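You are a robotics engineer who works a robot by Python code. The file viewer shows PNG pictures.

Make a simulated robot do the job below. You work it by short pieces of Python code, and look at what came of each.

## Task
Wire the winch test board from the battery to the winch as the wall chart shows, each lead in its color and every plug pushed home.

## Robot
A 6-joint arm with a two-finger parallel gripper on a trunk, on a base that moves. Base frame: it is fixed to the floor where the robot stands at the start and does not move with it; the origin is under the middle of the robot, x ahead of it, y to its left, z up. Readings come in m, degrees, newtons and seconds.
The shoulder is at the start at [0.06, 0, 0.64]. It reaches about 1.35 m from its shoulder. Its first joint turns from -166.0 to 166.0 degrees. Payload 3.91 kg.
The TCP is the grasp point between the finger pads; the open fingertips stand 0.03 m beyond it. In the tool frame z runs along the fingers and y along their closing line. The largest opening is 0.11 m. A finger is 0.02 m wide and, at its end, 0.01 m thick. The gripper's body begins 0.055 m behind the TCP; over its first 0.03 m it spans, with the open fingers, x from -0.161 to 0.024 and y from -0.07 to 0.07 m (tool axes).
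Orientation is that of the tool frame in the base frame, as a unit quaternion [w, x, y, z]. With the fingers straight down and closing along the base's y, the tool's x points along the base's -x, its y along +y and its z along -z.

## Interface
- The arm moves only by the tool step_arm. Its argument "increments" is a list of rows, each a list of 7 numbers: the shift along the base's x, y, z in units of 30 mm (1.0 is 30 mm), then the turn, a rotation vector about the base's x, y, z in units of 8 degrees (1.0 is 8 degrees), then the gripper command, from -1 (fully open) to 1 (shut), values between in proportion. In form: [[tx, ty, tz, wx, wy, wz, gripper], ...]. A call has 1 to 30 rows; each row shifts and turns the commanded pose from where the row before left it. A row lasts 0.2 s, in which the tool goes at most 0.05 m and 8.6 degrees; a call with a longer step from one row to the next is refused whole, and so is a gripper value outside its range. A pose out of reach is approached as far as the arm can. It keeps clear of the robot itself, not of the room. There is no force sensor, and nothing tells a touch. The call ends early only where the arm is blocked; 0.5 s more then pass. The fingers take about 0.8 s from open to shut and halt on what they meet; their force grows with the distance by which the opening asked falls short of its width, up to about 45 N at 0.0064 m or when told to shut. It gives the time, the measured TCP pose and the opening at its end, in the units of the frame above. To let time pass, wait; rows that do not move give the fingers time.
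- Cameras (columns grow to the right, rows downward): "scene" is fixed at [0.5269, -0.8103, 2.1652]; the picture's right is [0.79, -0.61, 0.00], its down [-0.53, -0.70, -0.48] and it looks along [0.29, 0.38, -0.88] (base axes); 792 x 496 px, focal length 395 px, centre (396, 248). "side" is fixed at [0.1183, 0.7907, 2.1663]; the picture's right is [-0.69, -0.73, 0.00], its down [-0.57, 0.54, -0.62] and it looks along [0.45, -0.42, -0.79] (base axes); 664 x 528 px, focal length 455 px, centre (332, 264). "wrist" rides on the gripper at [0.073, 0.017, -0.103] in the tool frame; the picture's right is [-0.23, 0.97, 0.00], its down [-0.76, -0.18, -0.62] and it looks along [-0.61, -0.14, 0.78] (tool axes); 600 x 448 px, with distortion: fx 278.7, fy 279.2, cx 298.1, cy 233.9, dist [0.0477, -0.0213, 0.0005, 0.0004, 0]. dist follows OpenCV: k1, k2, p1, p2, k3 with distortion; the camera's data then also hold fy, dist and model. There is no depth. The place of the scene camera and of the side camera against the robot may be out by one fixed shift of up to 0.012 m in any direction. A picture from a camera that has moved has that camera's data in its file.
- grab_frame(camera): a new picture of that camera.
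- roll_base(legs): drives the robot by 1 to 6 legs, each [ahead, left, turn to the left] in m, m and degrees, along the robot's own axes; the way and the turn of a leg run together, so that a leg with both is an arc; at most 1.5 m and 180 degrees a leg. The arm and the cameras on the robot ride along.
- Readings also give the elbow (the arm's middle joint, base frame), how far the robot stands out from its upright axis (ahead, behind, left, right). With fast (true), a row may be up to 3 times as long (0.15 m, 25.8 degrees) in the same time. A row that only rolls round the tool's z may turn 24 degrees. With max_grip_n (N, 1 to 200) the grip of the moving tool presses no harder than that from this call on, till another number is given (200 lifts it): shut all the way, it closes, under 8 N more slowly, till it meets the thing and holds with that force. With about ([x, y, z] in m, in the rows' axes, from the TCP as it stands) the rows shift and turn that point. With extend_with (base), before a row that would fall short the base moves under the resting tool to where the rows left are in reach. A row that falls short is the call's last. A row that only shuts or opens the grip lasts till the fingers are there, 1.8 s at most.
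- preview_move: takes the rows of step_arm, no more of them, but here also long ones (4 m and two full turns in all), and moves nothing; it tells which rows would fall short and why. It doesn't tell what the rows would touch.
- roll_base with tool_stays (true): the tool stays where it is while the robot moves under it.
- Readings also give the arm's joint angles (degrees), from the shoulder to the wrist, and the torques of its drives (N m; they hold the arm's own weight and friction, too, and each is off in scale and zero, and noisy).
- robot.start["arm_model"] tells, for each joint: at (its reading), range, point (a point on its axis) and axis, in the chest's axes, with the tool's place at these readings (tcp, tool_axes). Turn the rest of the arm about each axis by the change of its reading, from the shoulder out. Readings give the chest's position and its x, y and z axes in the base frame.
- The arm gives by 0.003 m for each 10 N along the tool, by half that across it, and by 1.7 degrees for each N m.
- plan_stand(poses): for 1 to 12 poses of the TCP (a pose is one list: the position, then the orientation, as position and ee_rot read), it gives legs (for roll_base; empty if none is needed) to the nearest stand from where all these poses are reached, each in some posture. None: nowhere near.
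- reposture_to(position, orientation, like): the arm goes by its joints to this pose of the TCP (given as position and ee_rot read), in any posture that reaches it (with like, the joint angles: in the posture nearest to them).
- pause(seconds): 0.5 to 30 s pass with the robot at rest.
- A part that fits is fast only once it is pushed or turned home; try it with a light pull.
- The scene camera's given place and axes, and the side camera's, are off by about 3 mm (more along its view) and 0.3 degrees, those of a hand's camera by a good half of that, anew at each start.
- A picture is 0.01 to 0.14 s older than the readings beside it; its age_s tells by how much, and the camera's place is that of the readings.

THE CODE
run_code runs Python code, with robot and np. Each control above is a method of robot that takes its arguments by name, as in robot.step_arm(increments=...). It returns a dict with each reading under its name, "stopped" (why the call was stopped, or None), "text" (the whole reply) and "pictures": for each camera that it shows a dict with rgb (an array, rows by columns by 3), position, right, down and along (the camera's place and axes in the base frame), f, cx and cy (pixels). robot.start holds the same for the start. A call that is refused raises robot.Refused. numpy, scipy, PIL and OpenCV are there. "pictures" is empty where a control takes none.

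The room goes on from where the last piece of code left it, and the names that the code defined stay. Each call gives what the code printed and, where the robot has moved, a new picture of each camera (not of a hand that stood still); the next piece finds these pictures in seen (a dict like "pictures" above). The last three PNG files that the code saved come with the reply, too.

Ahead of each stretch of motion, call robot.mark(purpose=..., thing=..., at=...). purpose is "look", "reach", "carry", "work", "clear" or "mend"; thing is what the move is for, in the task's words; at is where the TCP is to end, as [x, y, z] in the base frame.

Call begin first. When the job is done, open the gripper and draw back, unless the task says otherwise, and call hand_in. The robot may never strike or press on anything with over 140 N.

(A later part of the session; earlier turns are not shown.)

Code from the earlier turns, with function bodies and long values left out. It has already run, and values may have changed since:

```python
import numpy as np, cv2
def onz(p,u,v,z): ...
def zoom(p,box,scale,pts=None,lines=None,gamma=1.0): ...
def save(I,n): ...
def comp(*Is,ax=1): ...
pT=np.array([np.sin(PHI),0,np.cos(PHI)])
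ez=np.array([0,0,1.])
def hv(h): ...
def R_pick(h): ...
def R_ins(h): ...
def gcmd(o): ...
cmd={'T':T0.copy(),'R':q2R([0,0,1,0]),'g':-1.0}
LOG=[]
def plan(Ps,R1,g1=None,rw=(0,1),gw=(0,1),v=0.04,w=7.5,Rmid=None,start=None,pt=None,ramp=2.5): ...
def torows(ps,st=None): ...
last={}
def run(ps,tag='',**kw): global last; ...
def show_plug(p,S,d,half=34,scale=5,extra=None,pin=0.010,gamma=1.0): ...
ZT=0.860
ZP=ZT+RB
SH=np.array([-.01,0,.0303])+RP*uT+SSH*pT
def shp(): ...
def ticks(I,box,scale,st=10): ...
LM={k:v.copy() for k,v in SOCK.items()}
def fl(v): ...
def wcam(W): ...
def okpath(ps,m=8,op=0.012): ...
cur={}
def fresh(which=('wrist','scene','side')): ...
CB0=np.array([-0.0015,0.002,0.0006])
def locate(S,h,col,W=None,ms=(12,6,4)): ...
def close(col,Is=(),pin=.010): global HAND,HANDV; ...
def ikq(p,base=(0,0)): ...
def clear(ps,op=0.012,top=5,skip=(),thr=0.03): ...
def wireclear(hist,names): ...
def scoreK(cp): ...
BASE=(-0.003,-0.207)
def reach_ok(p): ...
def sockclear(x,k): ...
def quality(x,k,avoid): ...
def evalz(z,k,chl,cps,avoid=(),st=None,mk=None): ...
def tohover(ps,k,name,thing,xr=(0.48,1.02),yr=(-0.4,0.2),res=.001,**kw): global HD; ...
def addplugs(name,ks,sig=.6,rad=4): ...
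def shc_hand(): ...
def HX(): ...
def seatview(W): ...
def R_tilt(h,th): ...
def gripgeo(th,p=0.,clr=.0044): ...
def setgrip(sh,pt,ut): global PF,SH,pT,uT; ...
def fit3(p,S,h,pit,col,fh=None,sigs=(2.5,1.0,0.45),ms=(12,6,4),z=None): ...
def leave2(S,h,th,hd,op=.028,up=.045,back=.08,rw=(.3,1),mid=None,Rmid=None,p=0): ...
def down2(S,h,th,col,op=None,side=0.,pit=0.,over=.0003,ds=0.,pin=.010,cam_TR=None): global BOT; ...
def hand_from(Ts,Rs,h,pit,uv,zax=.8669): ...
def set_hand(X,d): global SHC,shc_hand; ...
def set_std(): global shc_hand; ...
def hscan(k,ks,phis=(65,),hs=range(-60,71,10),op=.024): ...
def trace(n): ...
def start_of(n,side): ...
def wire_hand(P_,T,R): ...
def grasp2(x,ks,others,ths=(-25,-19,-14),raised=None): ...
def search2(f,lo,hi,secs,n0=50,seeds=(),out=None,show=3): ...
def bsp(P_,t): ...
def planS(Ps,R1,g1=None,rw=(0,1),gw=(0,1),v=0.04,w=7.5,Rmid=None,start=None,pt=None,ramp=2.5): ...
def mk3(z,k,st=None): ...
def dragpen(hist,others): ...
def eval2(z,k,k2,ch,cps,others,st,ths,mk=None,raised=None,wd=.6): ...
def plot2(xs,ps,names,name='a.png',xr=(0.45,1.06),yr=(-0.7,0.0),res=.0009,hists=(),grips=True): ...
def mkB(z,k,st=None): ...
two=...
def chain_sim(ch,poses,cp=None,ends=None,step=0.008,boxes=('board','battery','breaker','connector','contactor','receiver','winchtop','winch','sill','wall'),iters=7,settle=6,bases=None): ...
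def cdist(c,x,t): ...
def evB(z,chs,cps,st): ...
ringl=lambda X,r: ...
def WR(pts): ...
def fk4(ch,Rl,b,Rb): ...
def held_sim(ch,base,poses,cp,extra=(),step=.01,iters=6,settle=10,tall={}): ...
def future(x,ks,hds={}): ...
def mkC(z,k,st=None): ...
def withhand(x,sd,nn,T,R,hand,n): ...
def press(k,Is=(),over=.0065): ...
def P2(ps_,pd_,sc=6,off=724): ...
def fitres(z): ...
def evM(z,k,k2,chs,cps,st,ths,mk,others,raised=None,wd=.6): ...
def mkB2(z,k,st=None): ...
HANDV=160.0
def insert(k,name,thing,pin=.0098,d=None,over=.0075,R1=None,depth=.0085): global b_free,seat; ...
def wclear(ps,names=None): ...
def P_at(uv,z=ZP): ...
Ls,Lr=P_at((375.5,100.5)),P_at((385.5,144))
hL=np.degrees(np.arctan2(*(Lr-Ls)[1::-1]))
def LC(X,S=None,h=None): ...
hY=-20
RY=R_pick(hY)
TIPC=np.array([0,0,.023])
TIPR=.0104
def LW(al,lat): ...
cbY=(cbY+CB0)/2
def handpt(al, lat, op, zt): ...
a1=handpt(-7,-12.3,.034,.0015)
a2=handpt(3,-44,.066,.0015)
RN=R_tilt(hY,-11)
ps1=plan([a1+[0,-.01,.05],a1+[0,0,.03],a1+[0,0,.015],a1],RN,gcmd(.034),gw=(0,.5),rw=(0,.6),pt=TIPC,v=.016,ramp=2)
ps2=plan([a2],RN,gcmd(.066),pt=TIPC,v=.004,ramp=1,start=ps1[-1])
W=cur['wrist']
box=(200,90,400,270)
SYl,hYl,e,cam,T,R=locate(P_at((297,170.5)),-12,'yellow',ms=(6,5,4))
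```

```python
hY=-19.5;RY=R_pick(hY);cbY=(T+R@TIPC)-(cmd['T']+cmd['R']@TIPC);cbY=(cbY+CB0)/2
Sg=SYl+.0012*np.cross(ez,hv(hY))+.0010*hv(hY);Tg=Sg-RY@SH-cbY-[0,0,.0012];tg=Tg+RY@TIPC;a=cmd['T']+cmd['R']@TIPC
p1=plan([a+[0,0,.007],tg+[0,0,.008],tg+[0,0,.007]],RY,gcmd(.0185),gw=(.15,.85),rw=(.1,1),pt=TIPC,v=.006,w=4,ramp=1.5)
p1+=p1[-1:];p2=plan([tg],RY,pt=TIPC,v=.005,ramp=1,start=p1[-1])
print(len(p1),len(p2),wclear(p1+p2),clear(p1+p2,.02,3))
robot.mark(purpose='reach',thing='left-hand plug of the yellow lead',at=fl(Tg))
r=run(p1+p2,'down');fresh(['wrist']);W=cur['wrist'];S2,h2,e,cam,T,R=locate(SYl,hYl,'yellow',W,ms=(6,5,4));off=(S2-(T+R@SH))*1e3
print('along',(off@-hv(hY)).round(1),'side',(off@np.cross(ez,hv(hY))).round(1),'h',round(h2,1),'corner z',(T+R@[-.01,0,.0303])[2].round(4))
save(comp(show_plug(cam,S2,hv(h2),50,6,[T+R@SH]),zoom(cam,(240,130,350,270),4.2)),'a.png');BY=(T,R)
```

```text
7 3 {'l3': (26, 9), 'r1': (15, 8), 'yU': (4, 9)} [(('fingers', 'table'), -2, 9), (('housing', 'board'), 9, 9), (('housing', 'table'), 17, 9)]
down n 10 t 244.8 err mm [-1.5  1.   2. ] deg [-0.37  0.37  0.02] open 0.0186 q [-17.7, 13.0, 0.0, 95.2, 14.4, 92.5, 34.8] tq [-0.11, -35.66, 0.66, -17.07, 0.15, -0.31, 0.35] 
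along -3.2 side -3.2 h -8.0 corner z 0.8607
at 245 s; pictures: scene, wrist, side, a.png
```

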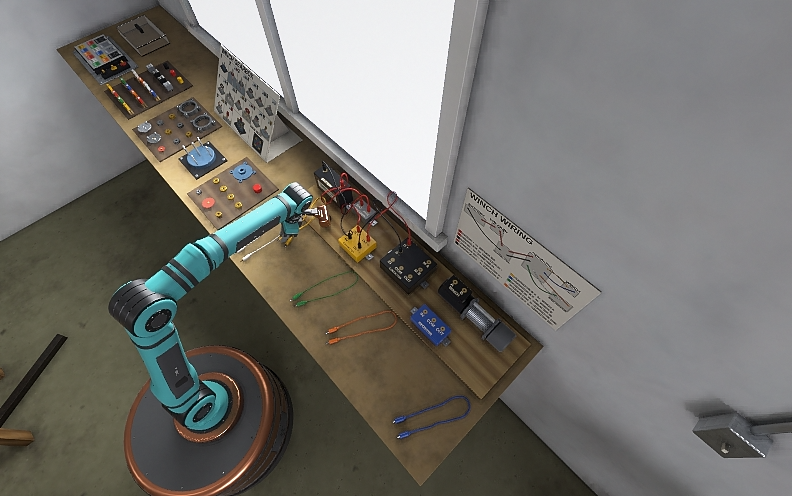

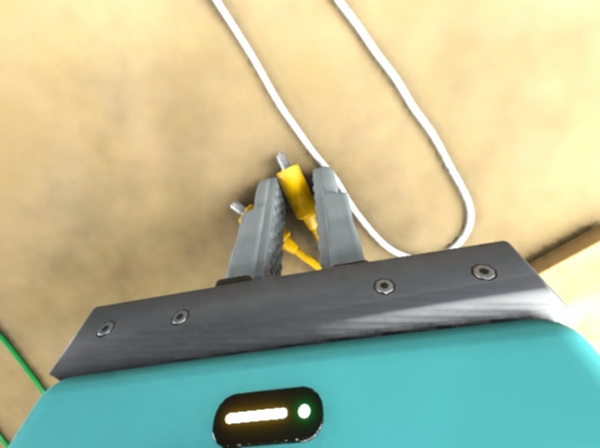

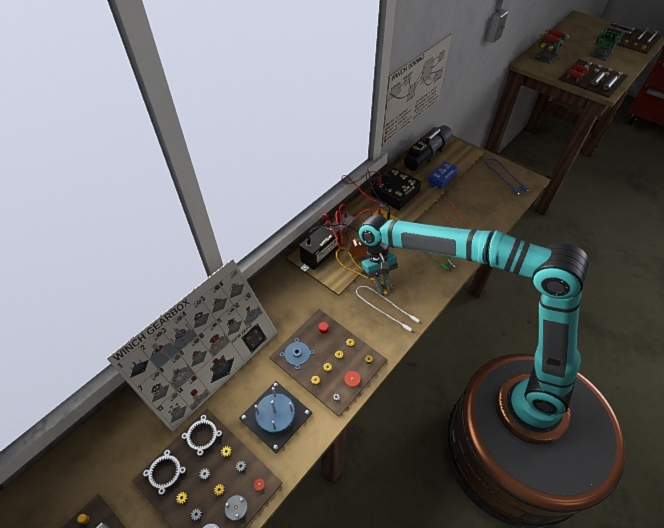

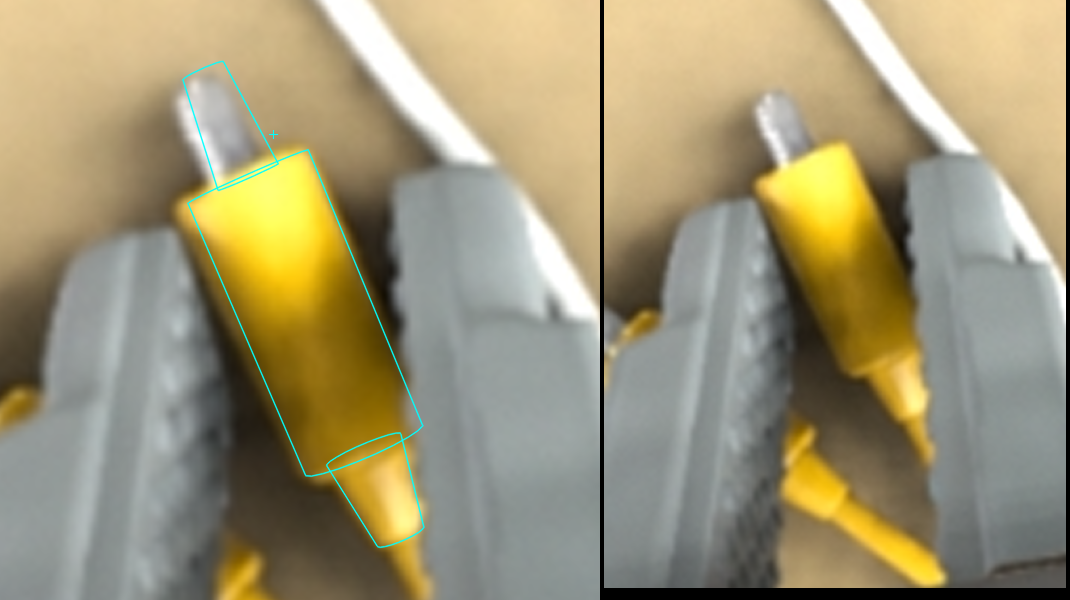

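```python
a=cmd['T']+cmd['R']@TIPC;b=a+.0045*hv(hY)-.0013*np.cross(ez,hv(hY))
ps=plan([a+[0,0,.003],b+[0,0,.003],b-[0,0,.0004]],cmd['R'],pt=TIPC,v=.003,ramp=1)
r=run(ps,'down');fresh(['wrist']);W=cur['wrist'];S2,h2,e,cam,T,R=locate(S2,h2,'yellow',W,ms=(6,5,4));off=(S2-(T+R@SH))*1e3
print('along',(off@-hv(hY)).round(1),'side',(off@np.cross(ez,hv(hY))).round(1),'h',round(h2,1),'corner z',(T+R@[-.01,0,.0303])[2].round(4));BY=(T,R)
I1=show_plug(cam,S2,hv(h2),44,4,[T+R@SH])
if off@-hv(hY)>-1.2: close('yellow',[I1]);print(wcam(cur['wrist'])[1],T)
else: save(I1,'a.png')
```

```text
down n 4 t 245.9 err mm [-4.2  2.4  1.9] deg [-0.32  0.5   0.12] open 0.0186 q [-17.5, 13.3, 0.0, 94.9, 14.5, 92.7, 34.5] tq [1.15, -35.43, 0.62, -17.91, -0.5, -0.9, 0.41] 
along -2.9 side -3.1 h -6.3 corner z 0.8601
at 246 s; pictures: scene, wrist, side, a.png
```

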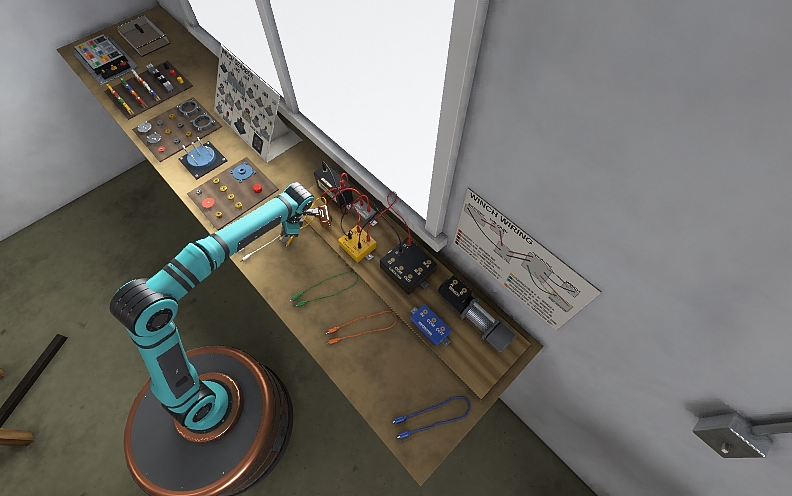

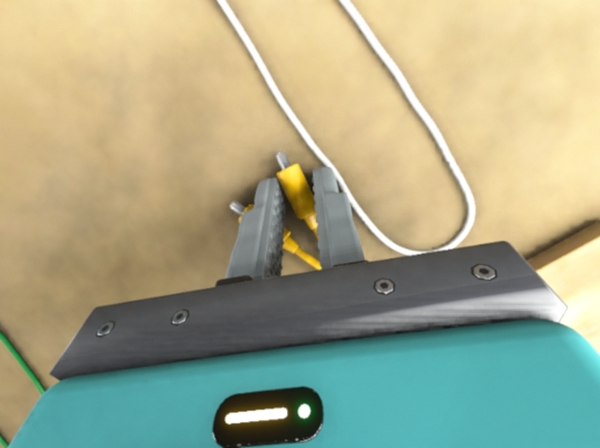

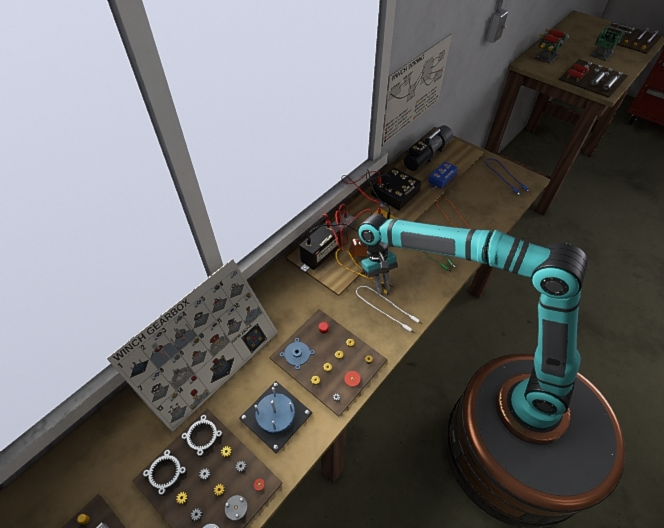

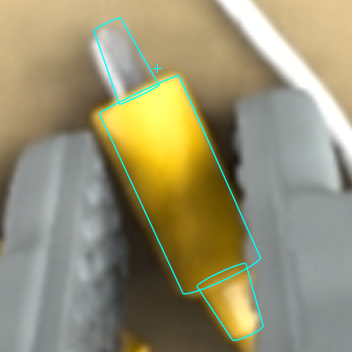

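```python
close('yellow',[I1]);Wc=cur['wrist'];camc,Tc_,Rc_=wcam(Wc);print(Tc_,BY[0],(Tc_+Rc_@[-.01,0,.0303])[2])
box=(262,140,332,240);save(ticks(zoom(camc,box,8,gamma=1),box,8),'b.png')
```

```text
close n 1 t 246.8 err mm [-2.3  1.8  2. ] deg [ 0.07  0.44 -0.2 ] open 0.0114 q [-17.3, 13.3, 0.0, 94.9, 14.8, 92.6, 34.5] tq [2.47, -34.61, 1.25, -16.31, -1.02, -0.44, 0.42] 
in hand [-2.72  0.02] 166.5
[0.6642 0.0337 0.8914] [0.6629 0.0344 0.8918] 0.8597005882700699
at 248 s; pictures: scene, wrist, side, a.png, b.png
```

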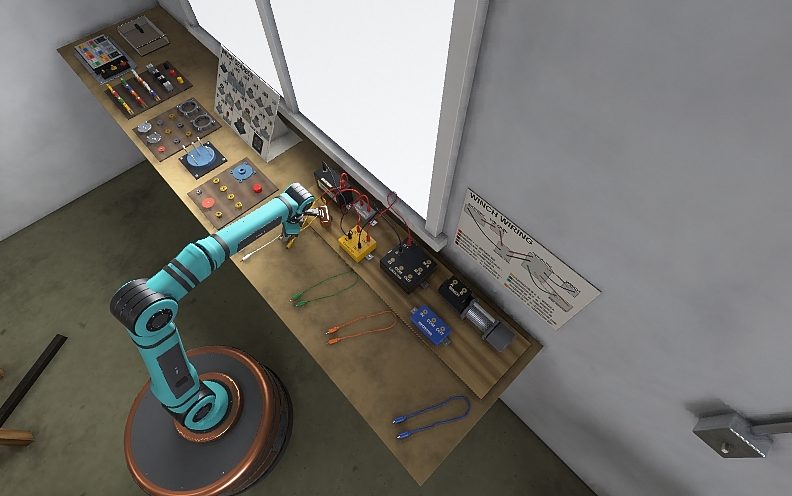

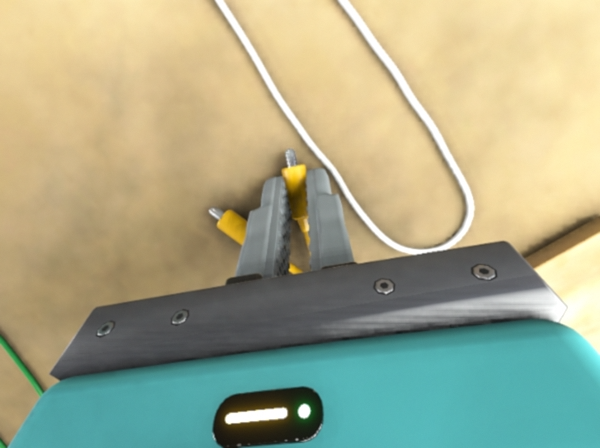

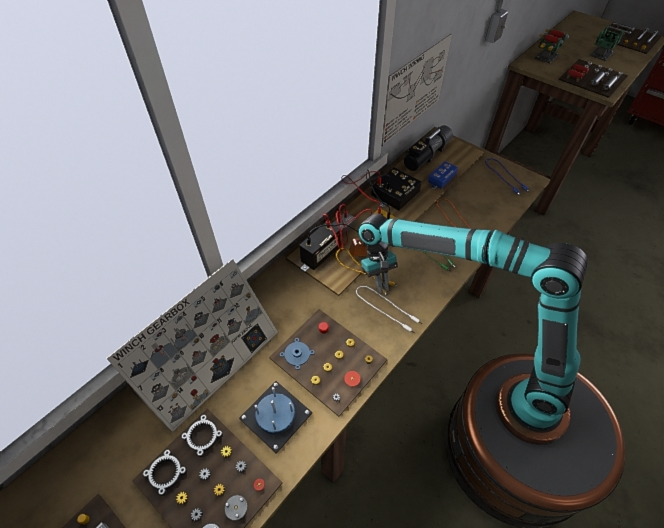

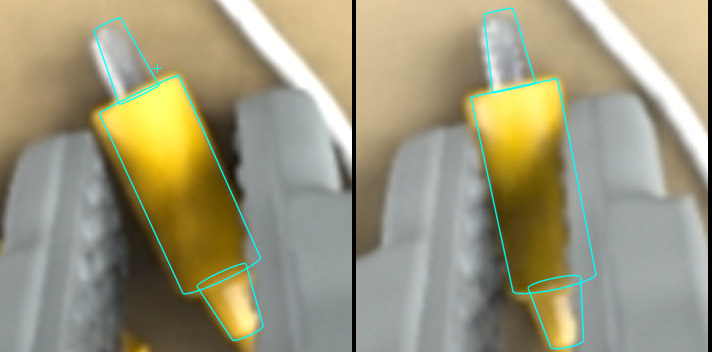

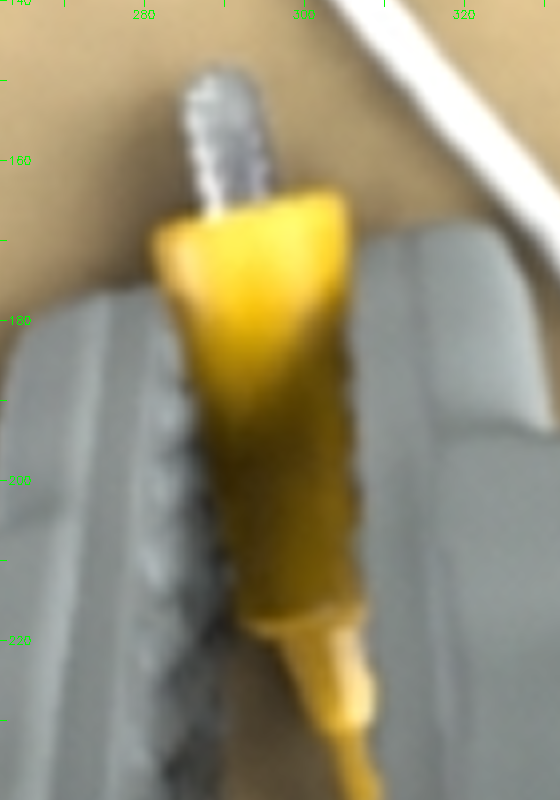

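```python
HANDV-=.8;stY0=dict(cmd);a=shp()
psY1=planS([a+[0,0,.08],[.655,.035,1.05],[.69,.035,1.15]],R_tilt(-12,-22),rw=(.4,1),v=.028);print(len(psY1),wclear(psY1,['r1','l3']))
if okpath(psY1):
    robot.mark(purpose='carry',thing='yellow lead, drawn out of the red bight, to contactor M A',at=fl(LM['MA']-R_ins(15)@SH));run(psY1,'liftY');fresh()
    bx=two(np.array([.79,.035,.98]),half=50,sc=7)
```

```text
13 {'r1': (16, 0), 'l3': (23, 0)}
NOT RUN [] would fall short: row 10, 11, 12 (row 10: joint 5 at its end (1 is at the shoulder); short by 0.019 m and 1.0 degrees; no clear posture reaches the last pose from here; it does with the base 0.212 m ahead and -0.212 to the left; it does with the tool turned by [14.0, -3.0, -6.0] degrees about the base axes; with extend_with the robot looks for a place from which the rows are in reach)
at 252 s; pictures: scene, wrist, side
```

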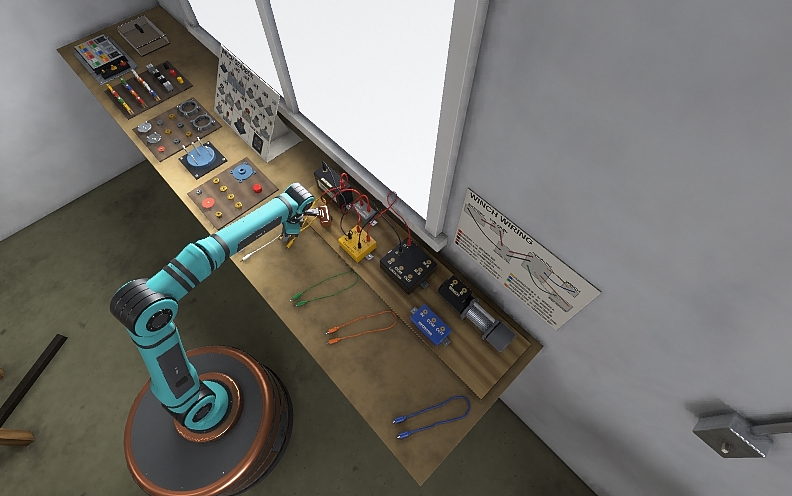

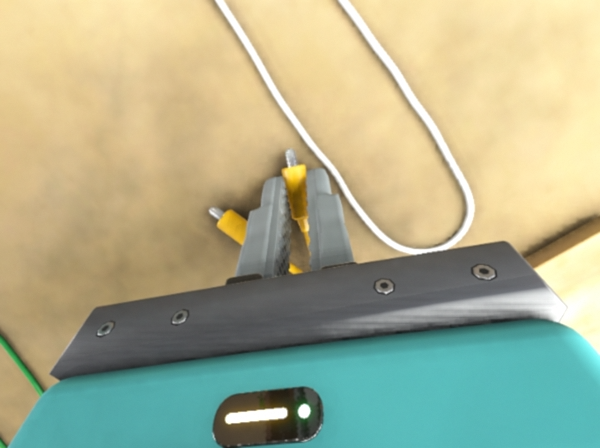

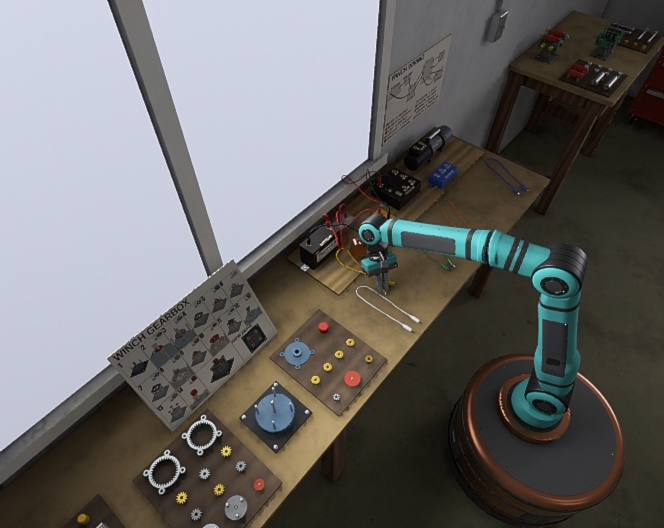

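```python
a=shp();psY1=planS([a+[0,0,.08],[.66,.035,1.05],[.70,.035,1.14]],R_tilt(-14,5),rw=(.15,1),v=.028);print(len(psY1),wclear(psY1,['r1','l3']),[ikq(p,BASE)[1] for p in psY1[::3]])
if okpath(psY1):
    robot.mark(purpose='carry',thing='yellow lead, drawn out of the red bight, to contactor M A',at=fl(LM['MA']-R_ins(15)@SH));run(psY1,'liftY');fresh()
    bx=two(np.array([.79,.035,.98]),half=50,sc=7)
```

```text
13 {'r1': (16, 0), 'l3': (23, 0)} [97, 103, 103, 101, 103]
liftY n 13 t 260.0 err mm [-2.1  1.9 -0.6] deg [-0.26  0.29 -0.39] open 0.0113 q [-21.5, 10.2, 0.0, 67.1, -2.9, 98.8, 34.9] tq [-0.39, -36.43, 0.89, -19.05, 0.01, -0.36, 0.33]
at 260 s; pictures: scene, wrist, side, a.png
```

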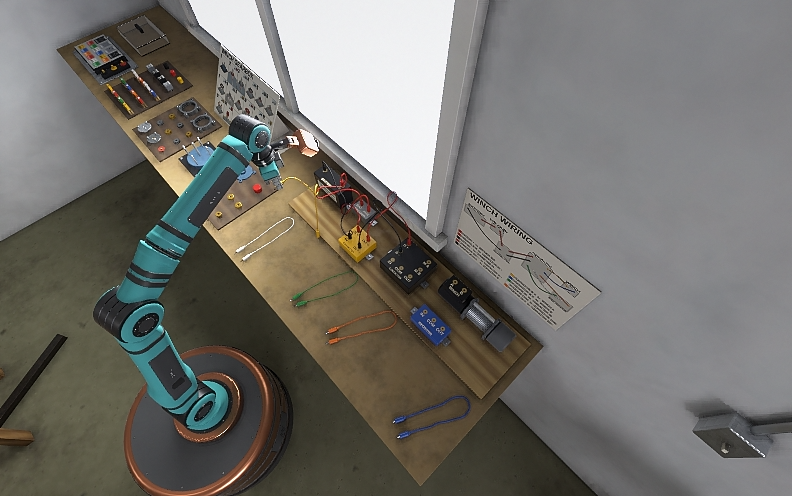

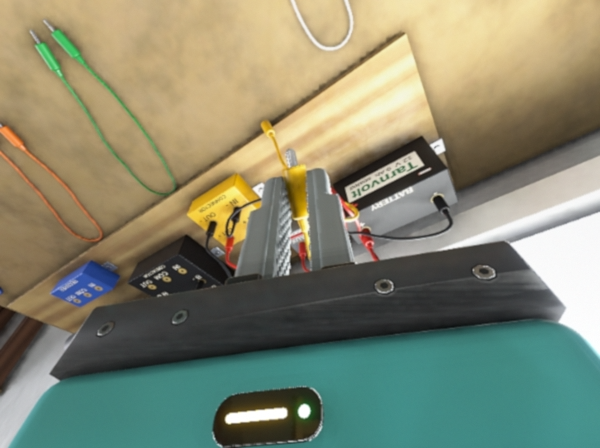

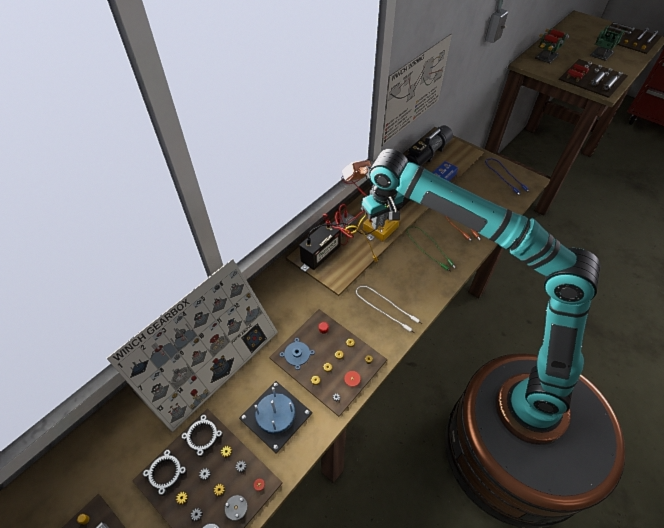

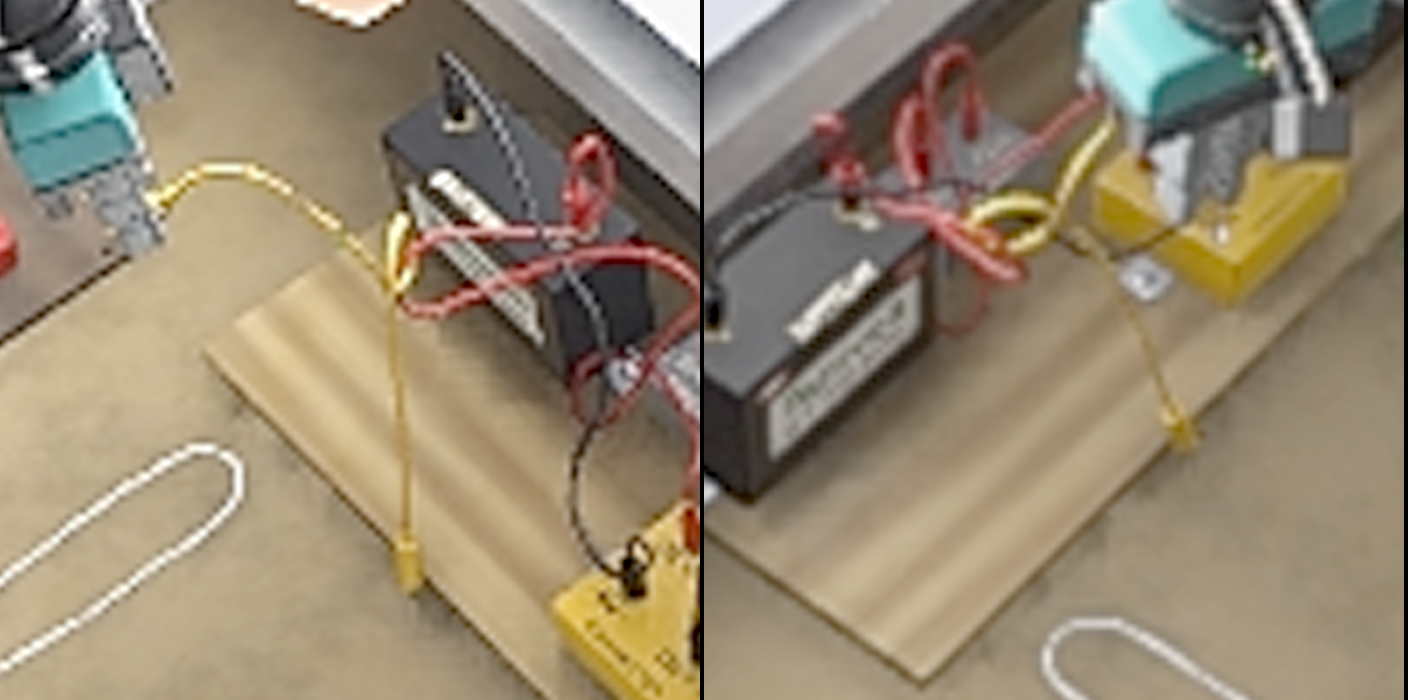

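```python
fresh();bx=two(np.array([.85,.04,.99]),half=18,sc=20);print(bx)
cam,T,R=wcam(cur['wrist']);box=(310,165,400,265);save(ticks(zoom(cam,box,9,gamma=1),box,9),'b.png')
```

```text
[(np.float64(304.0), np.float64(174.0), np.float64(340.0), np.float64(210.0)), (np.float64(325.0), np.float64(218.0), np.float64(361.0), np.float64(254.0))]
at 260 s; pictures: a.png, b.png
```

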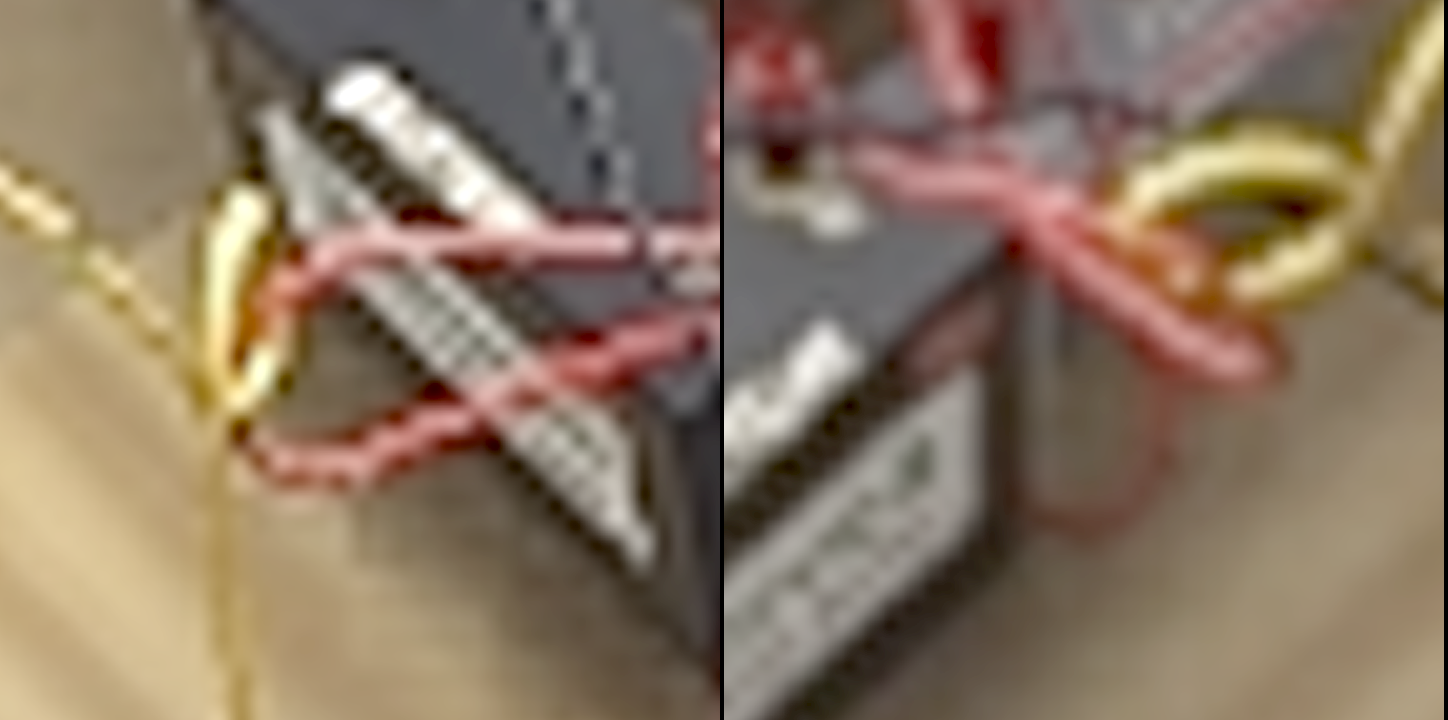

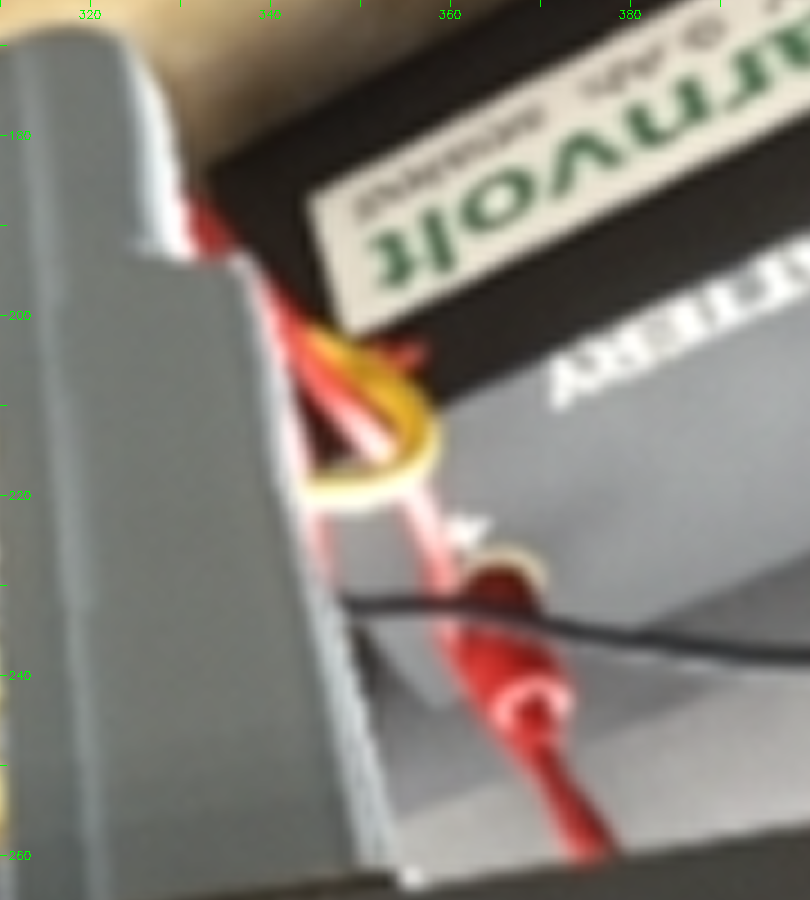

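```python
for n,a_,b_ in(('U before',(110,290),(1415,70)),('U cross',(205,385),(1368,190)),('U in',(250,400),(1290,275)),('U under',(285,320),(1190,285)),('far',(250,205),(1125,205)),('top',(222,260),(1245,150)),('L cross',(215,400),(1350,185)),('L after',(228,600),(1440,292)),('red apex',(250,450),(1265,360)),('red left',(380,240),(1110,230))):
    X,e=P2(a_,b_,20);print(n,X.round(3),e)
bx=two(np.array([.79,.035,.98]),half=50,sc=7,name='b.png');print(P2((410,585),(1188,440),7),P2((235,168),(1100,140),7),shp()-cmd['R']@pT*.036)
print(np.round(onz(cam,359,213,.995),3))
```

```text
U before [0.802 0.014 1.079] [2.1, 2.1]
U cross [0.812 0.013 1.043] [1.0, 1.0]
U in [0.822 0.022 1.021] [0.4, 0.4]
U under [0.835 0.034 1.018] [1.2, 1.2]
far [0.84  0.044 1.04 ] [0.6, 0.6]
top [0.827 0.028 1.052] [1.2, 1.2]
L cross [0.815 0.013 1.04 ] [3.0, 3.0]
L after [ 0.803 -0.002  1.009] [5.3, 5.3]
red apex [0.821 0.026 1.002] [1.2, 1.2]
red left [0.855 0.036 1.02 ] [3.8, 3.8]
(array([ 0.7629, -0.0361,  0.8677]), [5.3, 5.3]) (array([0.7702, 0.0419, 1.1412]), [5.3, 5.3]) [0.7303 0.0275 1.158 ]
[0.874 0.04  0.995]
at 260 s; pictures: b.png
```

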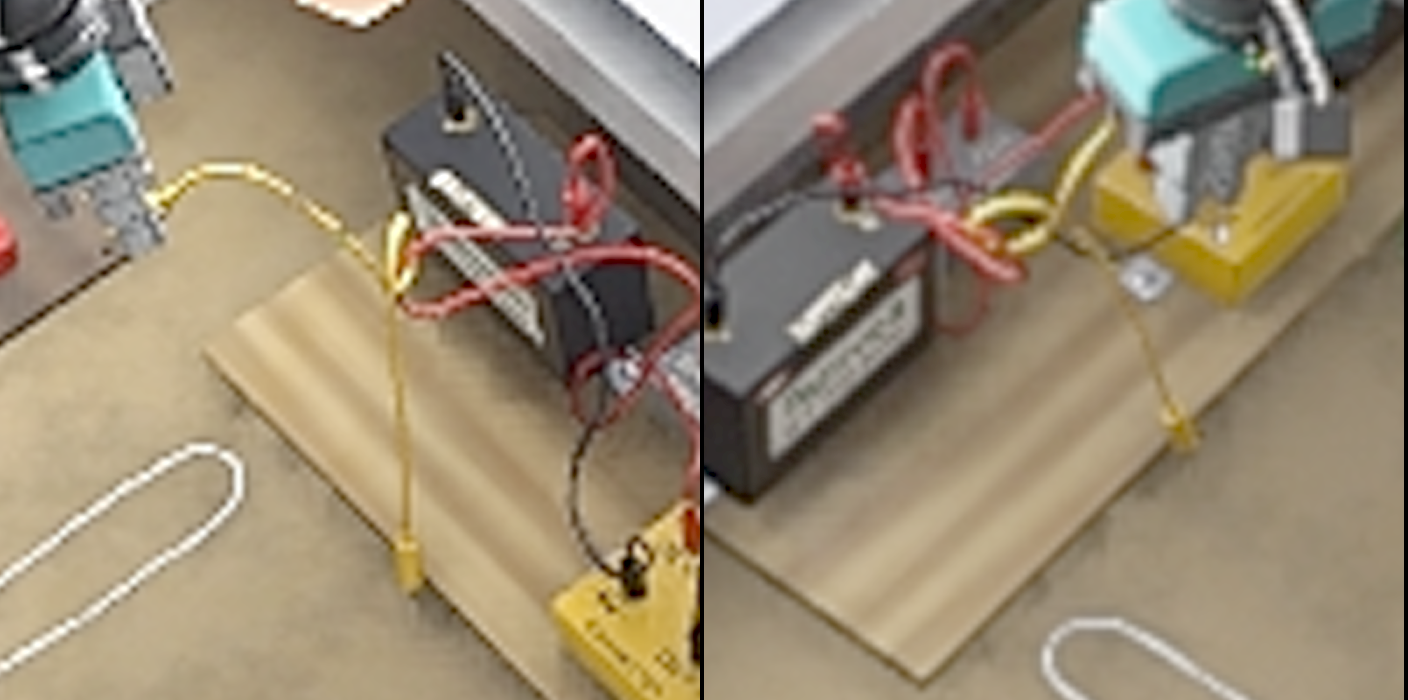

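```python
def tension(r=None):
    r=r or last;q=r['joint torques'];return q[0],q[1],q[3]
TQ=[(L['r']['joint angles'],L['r']['joint torques']) for L in LOG if L['tag'] in('pre','lift3','lift5','liftY') or L['tag'].startswith('hover')]
def feat(q):
    q=np.radians(q);a=q[1];b=q[1]+q[3];c=np.sin(b)*np.cos(q[5])+np.cos(b)*np.sin(q[5])*np.cos(q[4]);return np.array([np.sin(a),np.sin(b),c,1])
A_=np.array([feat(q) for q,_ in TQ]);Y_=np.array([[t[1],t[3]] for _,t in TQ]);GK=np.linalg.lstsq(A_,Y_,rcond=None)[0];print((A_@GK-Y_).std(0))
def extra(r=None):
    r=r or last;return (np.array([r['joint torques'][1],r['joint torques'][3]])-feat(r['joint angles'])@GK).round(2),r['joint torques'][0]
def pullto(X,h,th,v=.015,half=50,ctr=(.76,0,1.02)):
    ps=planS([shp()+(np.array(X)-shp())*.5,X],R_tilt(h,th),v=v,ramp=1.5)
    if okpath(ps):
        run(ps,'pullY');fresh();print('extra torque',extra());global bx;bx=two(np.array(ctr),half=half,sc=350/half)
print(extra());pullto([.625,-.015,1.16],5,8)
```

```text
[0.4835 0.4051]
(array([1.4 , 0.45]), -0.39)
pullY n 8 t 261.9 err mm [-1.7  0.   0.8] deg [-0.11  0.65 -0.52] open 0.0113 q [-19.6, 0.5, 0.0, 76.4, -2.0, 95.8, 14.3] tq [-0.7, -26.73, 1.11, -19.7, 0.08, -0.37, 0.28] 
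extra torque (array([ 0.76, -0.32]), -0.7)
at 263 s; pictures: scene, wrist, side, a.png
```

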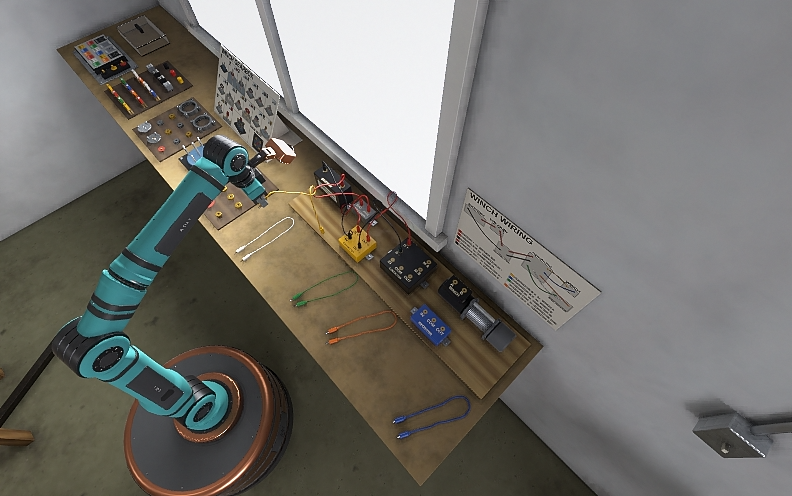

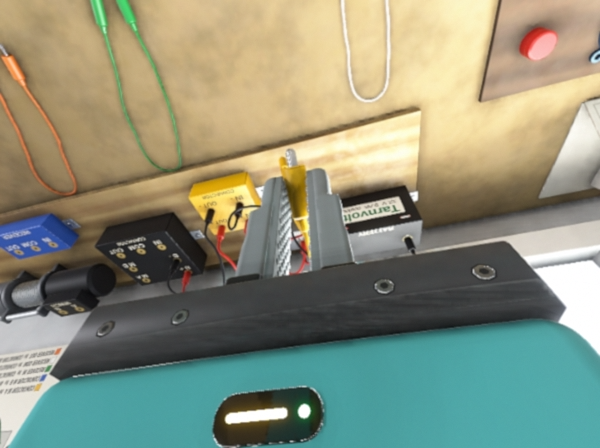

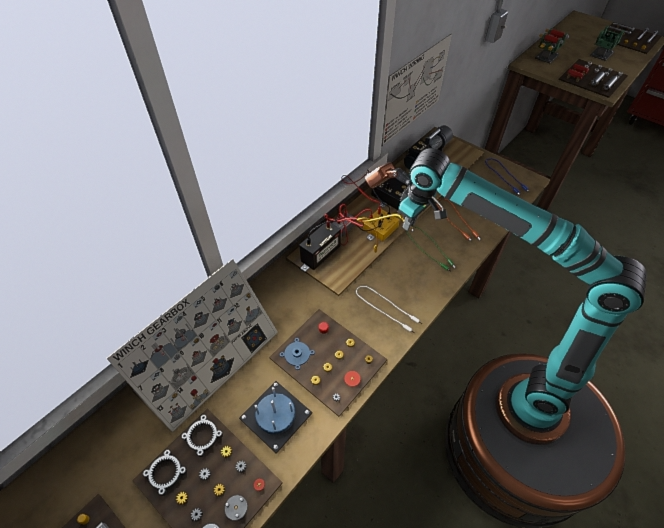

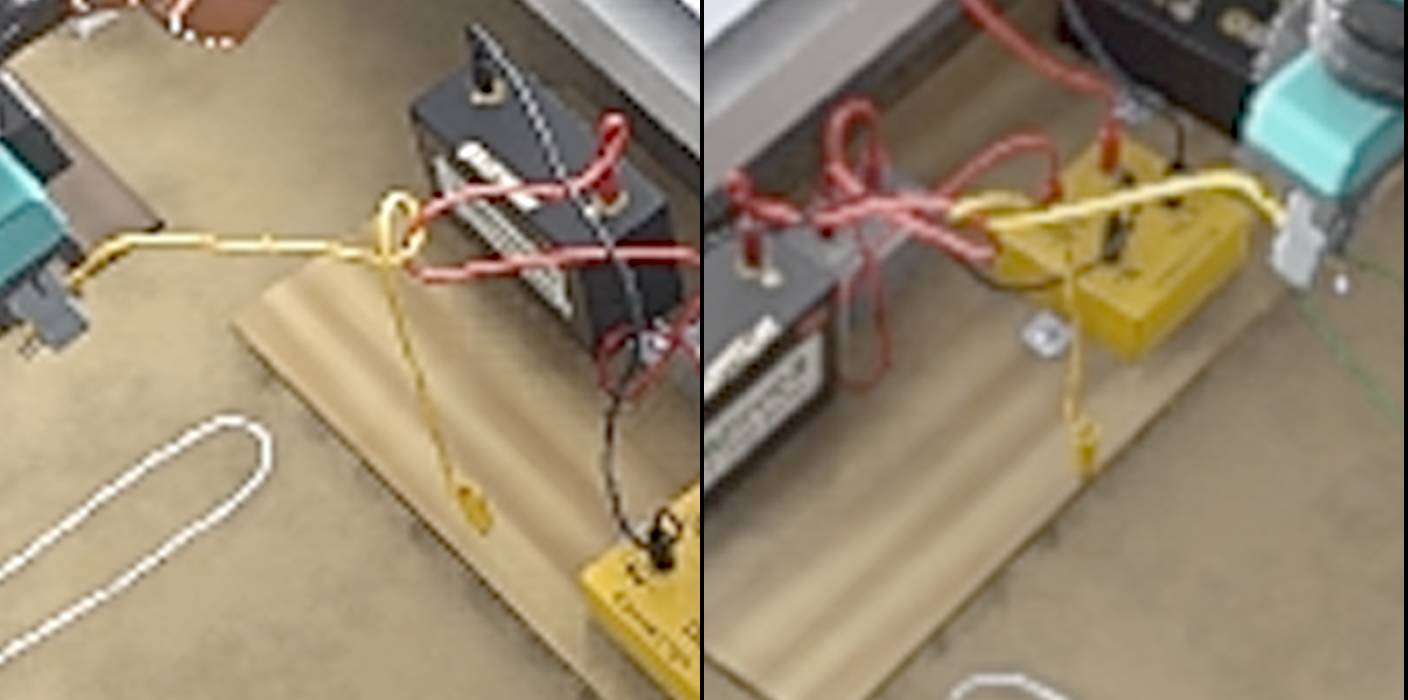

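```python
pullto([.585,-.028,1.168],9,8,v=.012,ctr=(.78,0,1.02),half=40)
```

```text
pullY n 6 t 266.3 err mm [-0.5  2.1 -1.3] deg [-0.32  0.61 -0.17] open 0.0113 q [-19.7, -3.2, 0.0, 79.6, -1.7, 96.2, 10.2] tq [-0.62, -25.6, 0.98, -19.36, 0.21, -0.08, 0.34] 
extra torque (array([-2.15, -0.07]), -0.62)
at 267 s; pictures: scene, wrist, side, a.png
```

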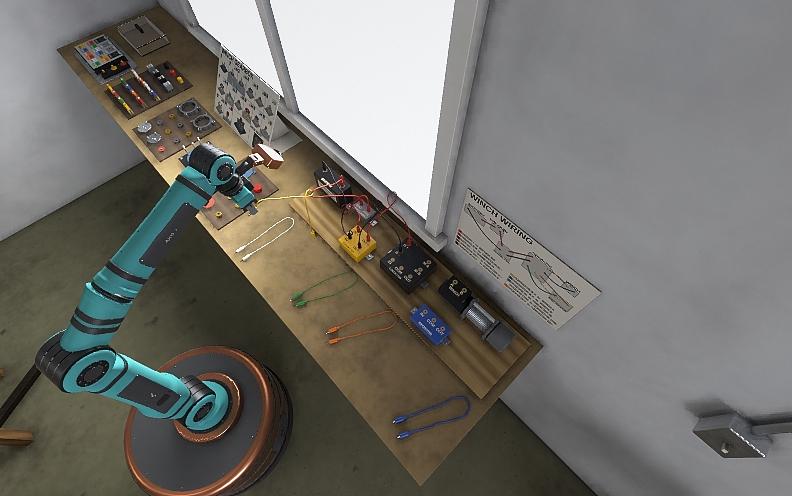

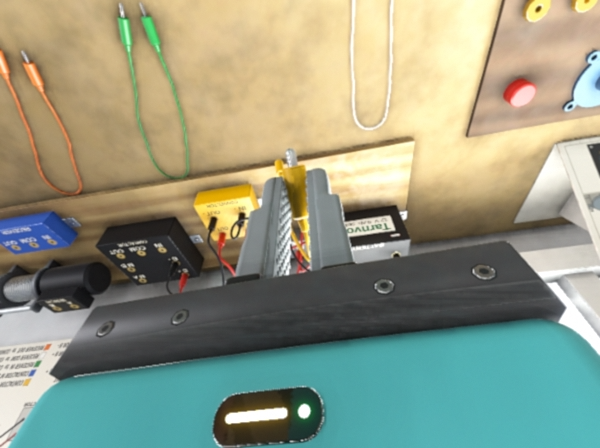

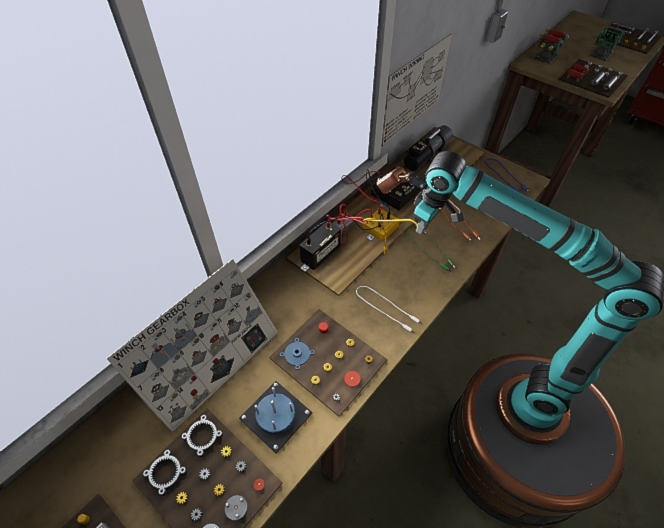

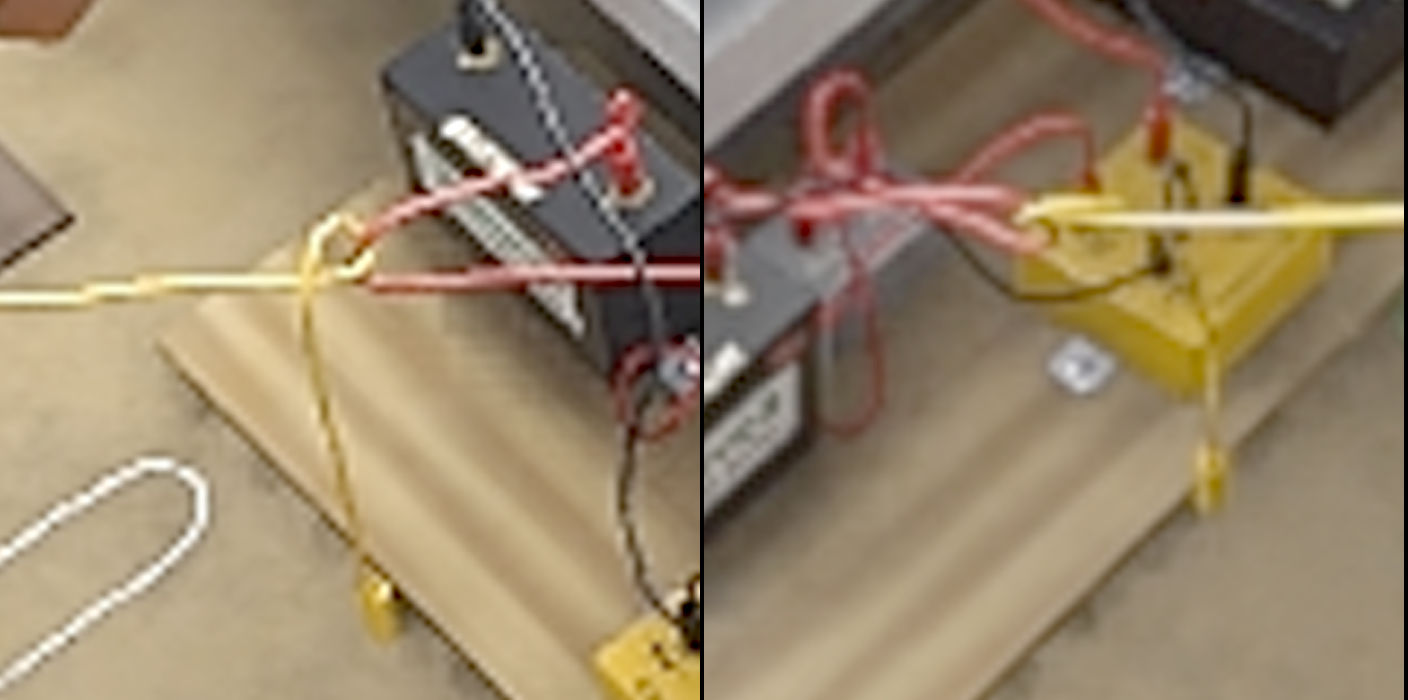

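```python
dirY=np.array([-.93,-.22,.29]);dirY/=np.linalg.norm(dirY);hist_t=[]
def creep(n,st=.007,lim=-6.0):
    for i in range(n):
        r=robot.step_arm(increments=torows([dict(cmd,T=cmd['T']+dirY*st*f) for f in(.5,1)]));cmd['T']=cmd['T']+dirY*st
        globals()['last']=r;e=extra(r)[0];hist_t.append(e);print(i,e,((np.array(r['position'])-cmd['T'])*1e3).round(1),r['opening'],r['stopped'])
        if e[0]<lim or r['stopped']: break
creep(3);fresh();bx=two(np.array([.78,0,1.02]),half=40,sc=350/40)
```

```text
0 [-1.15 -0.61] [ 0.6  1.7 -1.4] 0.0113 None
1 [-1.29 -1.05] [-0.3  1.3 -0.4] 0.0113 None
2 [-2.54 -0.29] [-1.5  1.4 -0.8] 0.0113 None
at 272 s; pictures: scene, wrist, side, a.png
```

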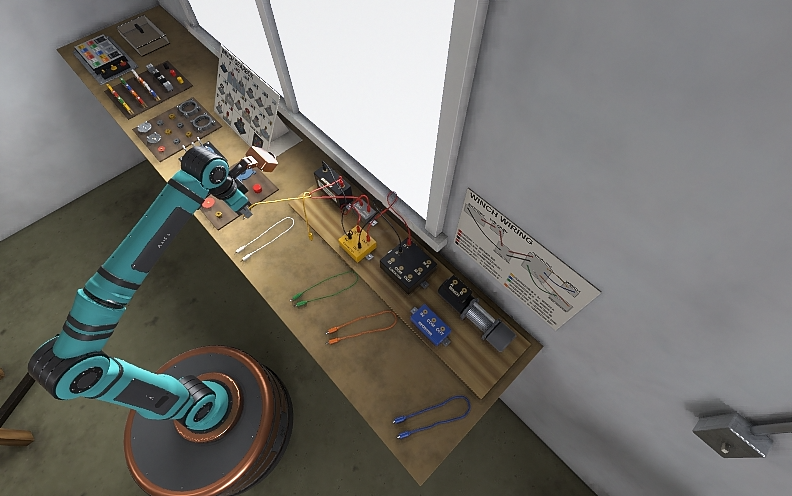

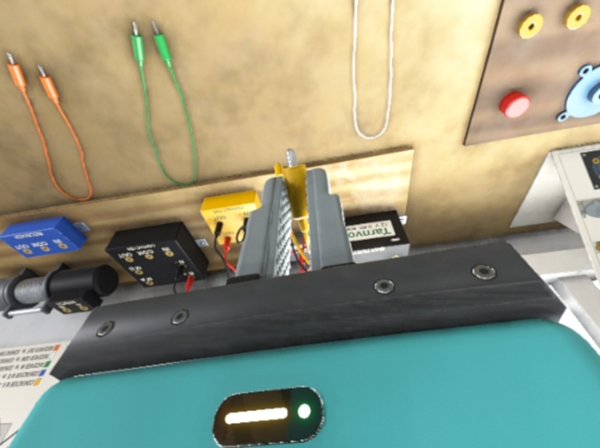

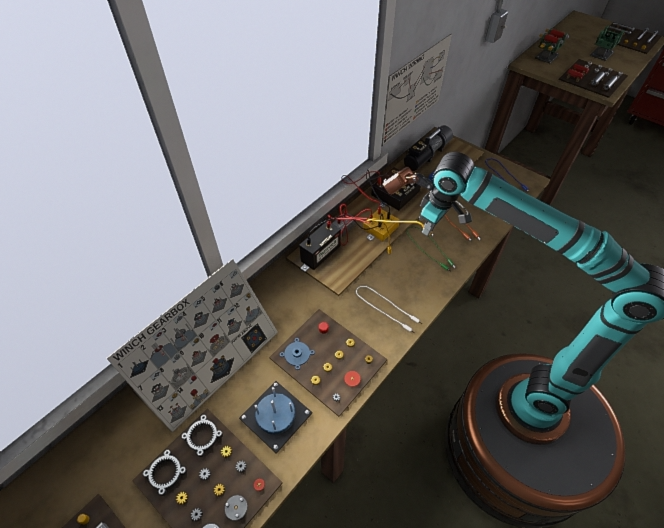

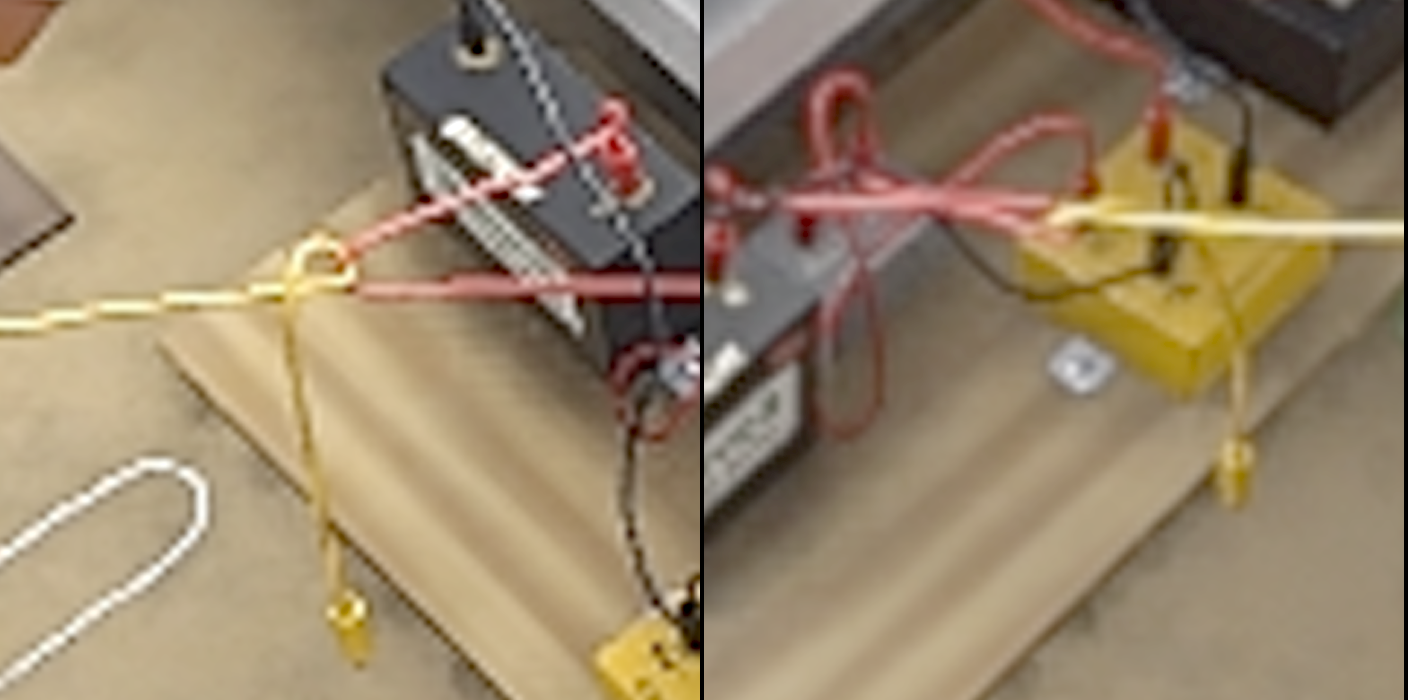

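```python
creep(5);fresh();bx=two(np.array([.78,0,1.02]),half=40,sc=350/40)
```

```text
0 [-3.65 -0.7 ] [-0.3  1.3 -0.8] 0.0113 None
1 [-4.79 -1.04] [-1.5  0.8 -1.2] 0.0113 None
2 [-5.38 -1.95] [-2.4  1.3 -1.2] 0.0113 None
3 [-6.52 -1.68] [-1.6  0.6 -2.7] 0.0113 None
at 282 s; pictures: scene, wrist, side, a.png
```

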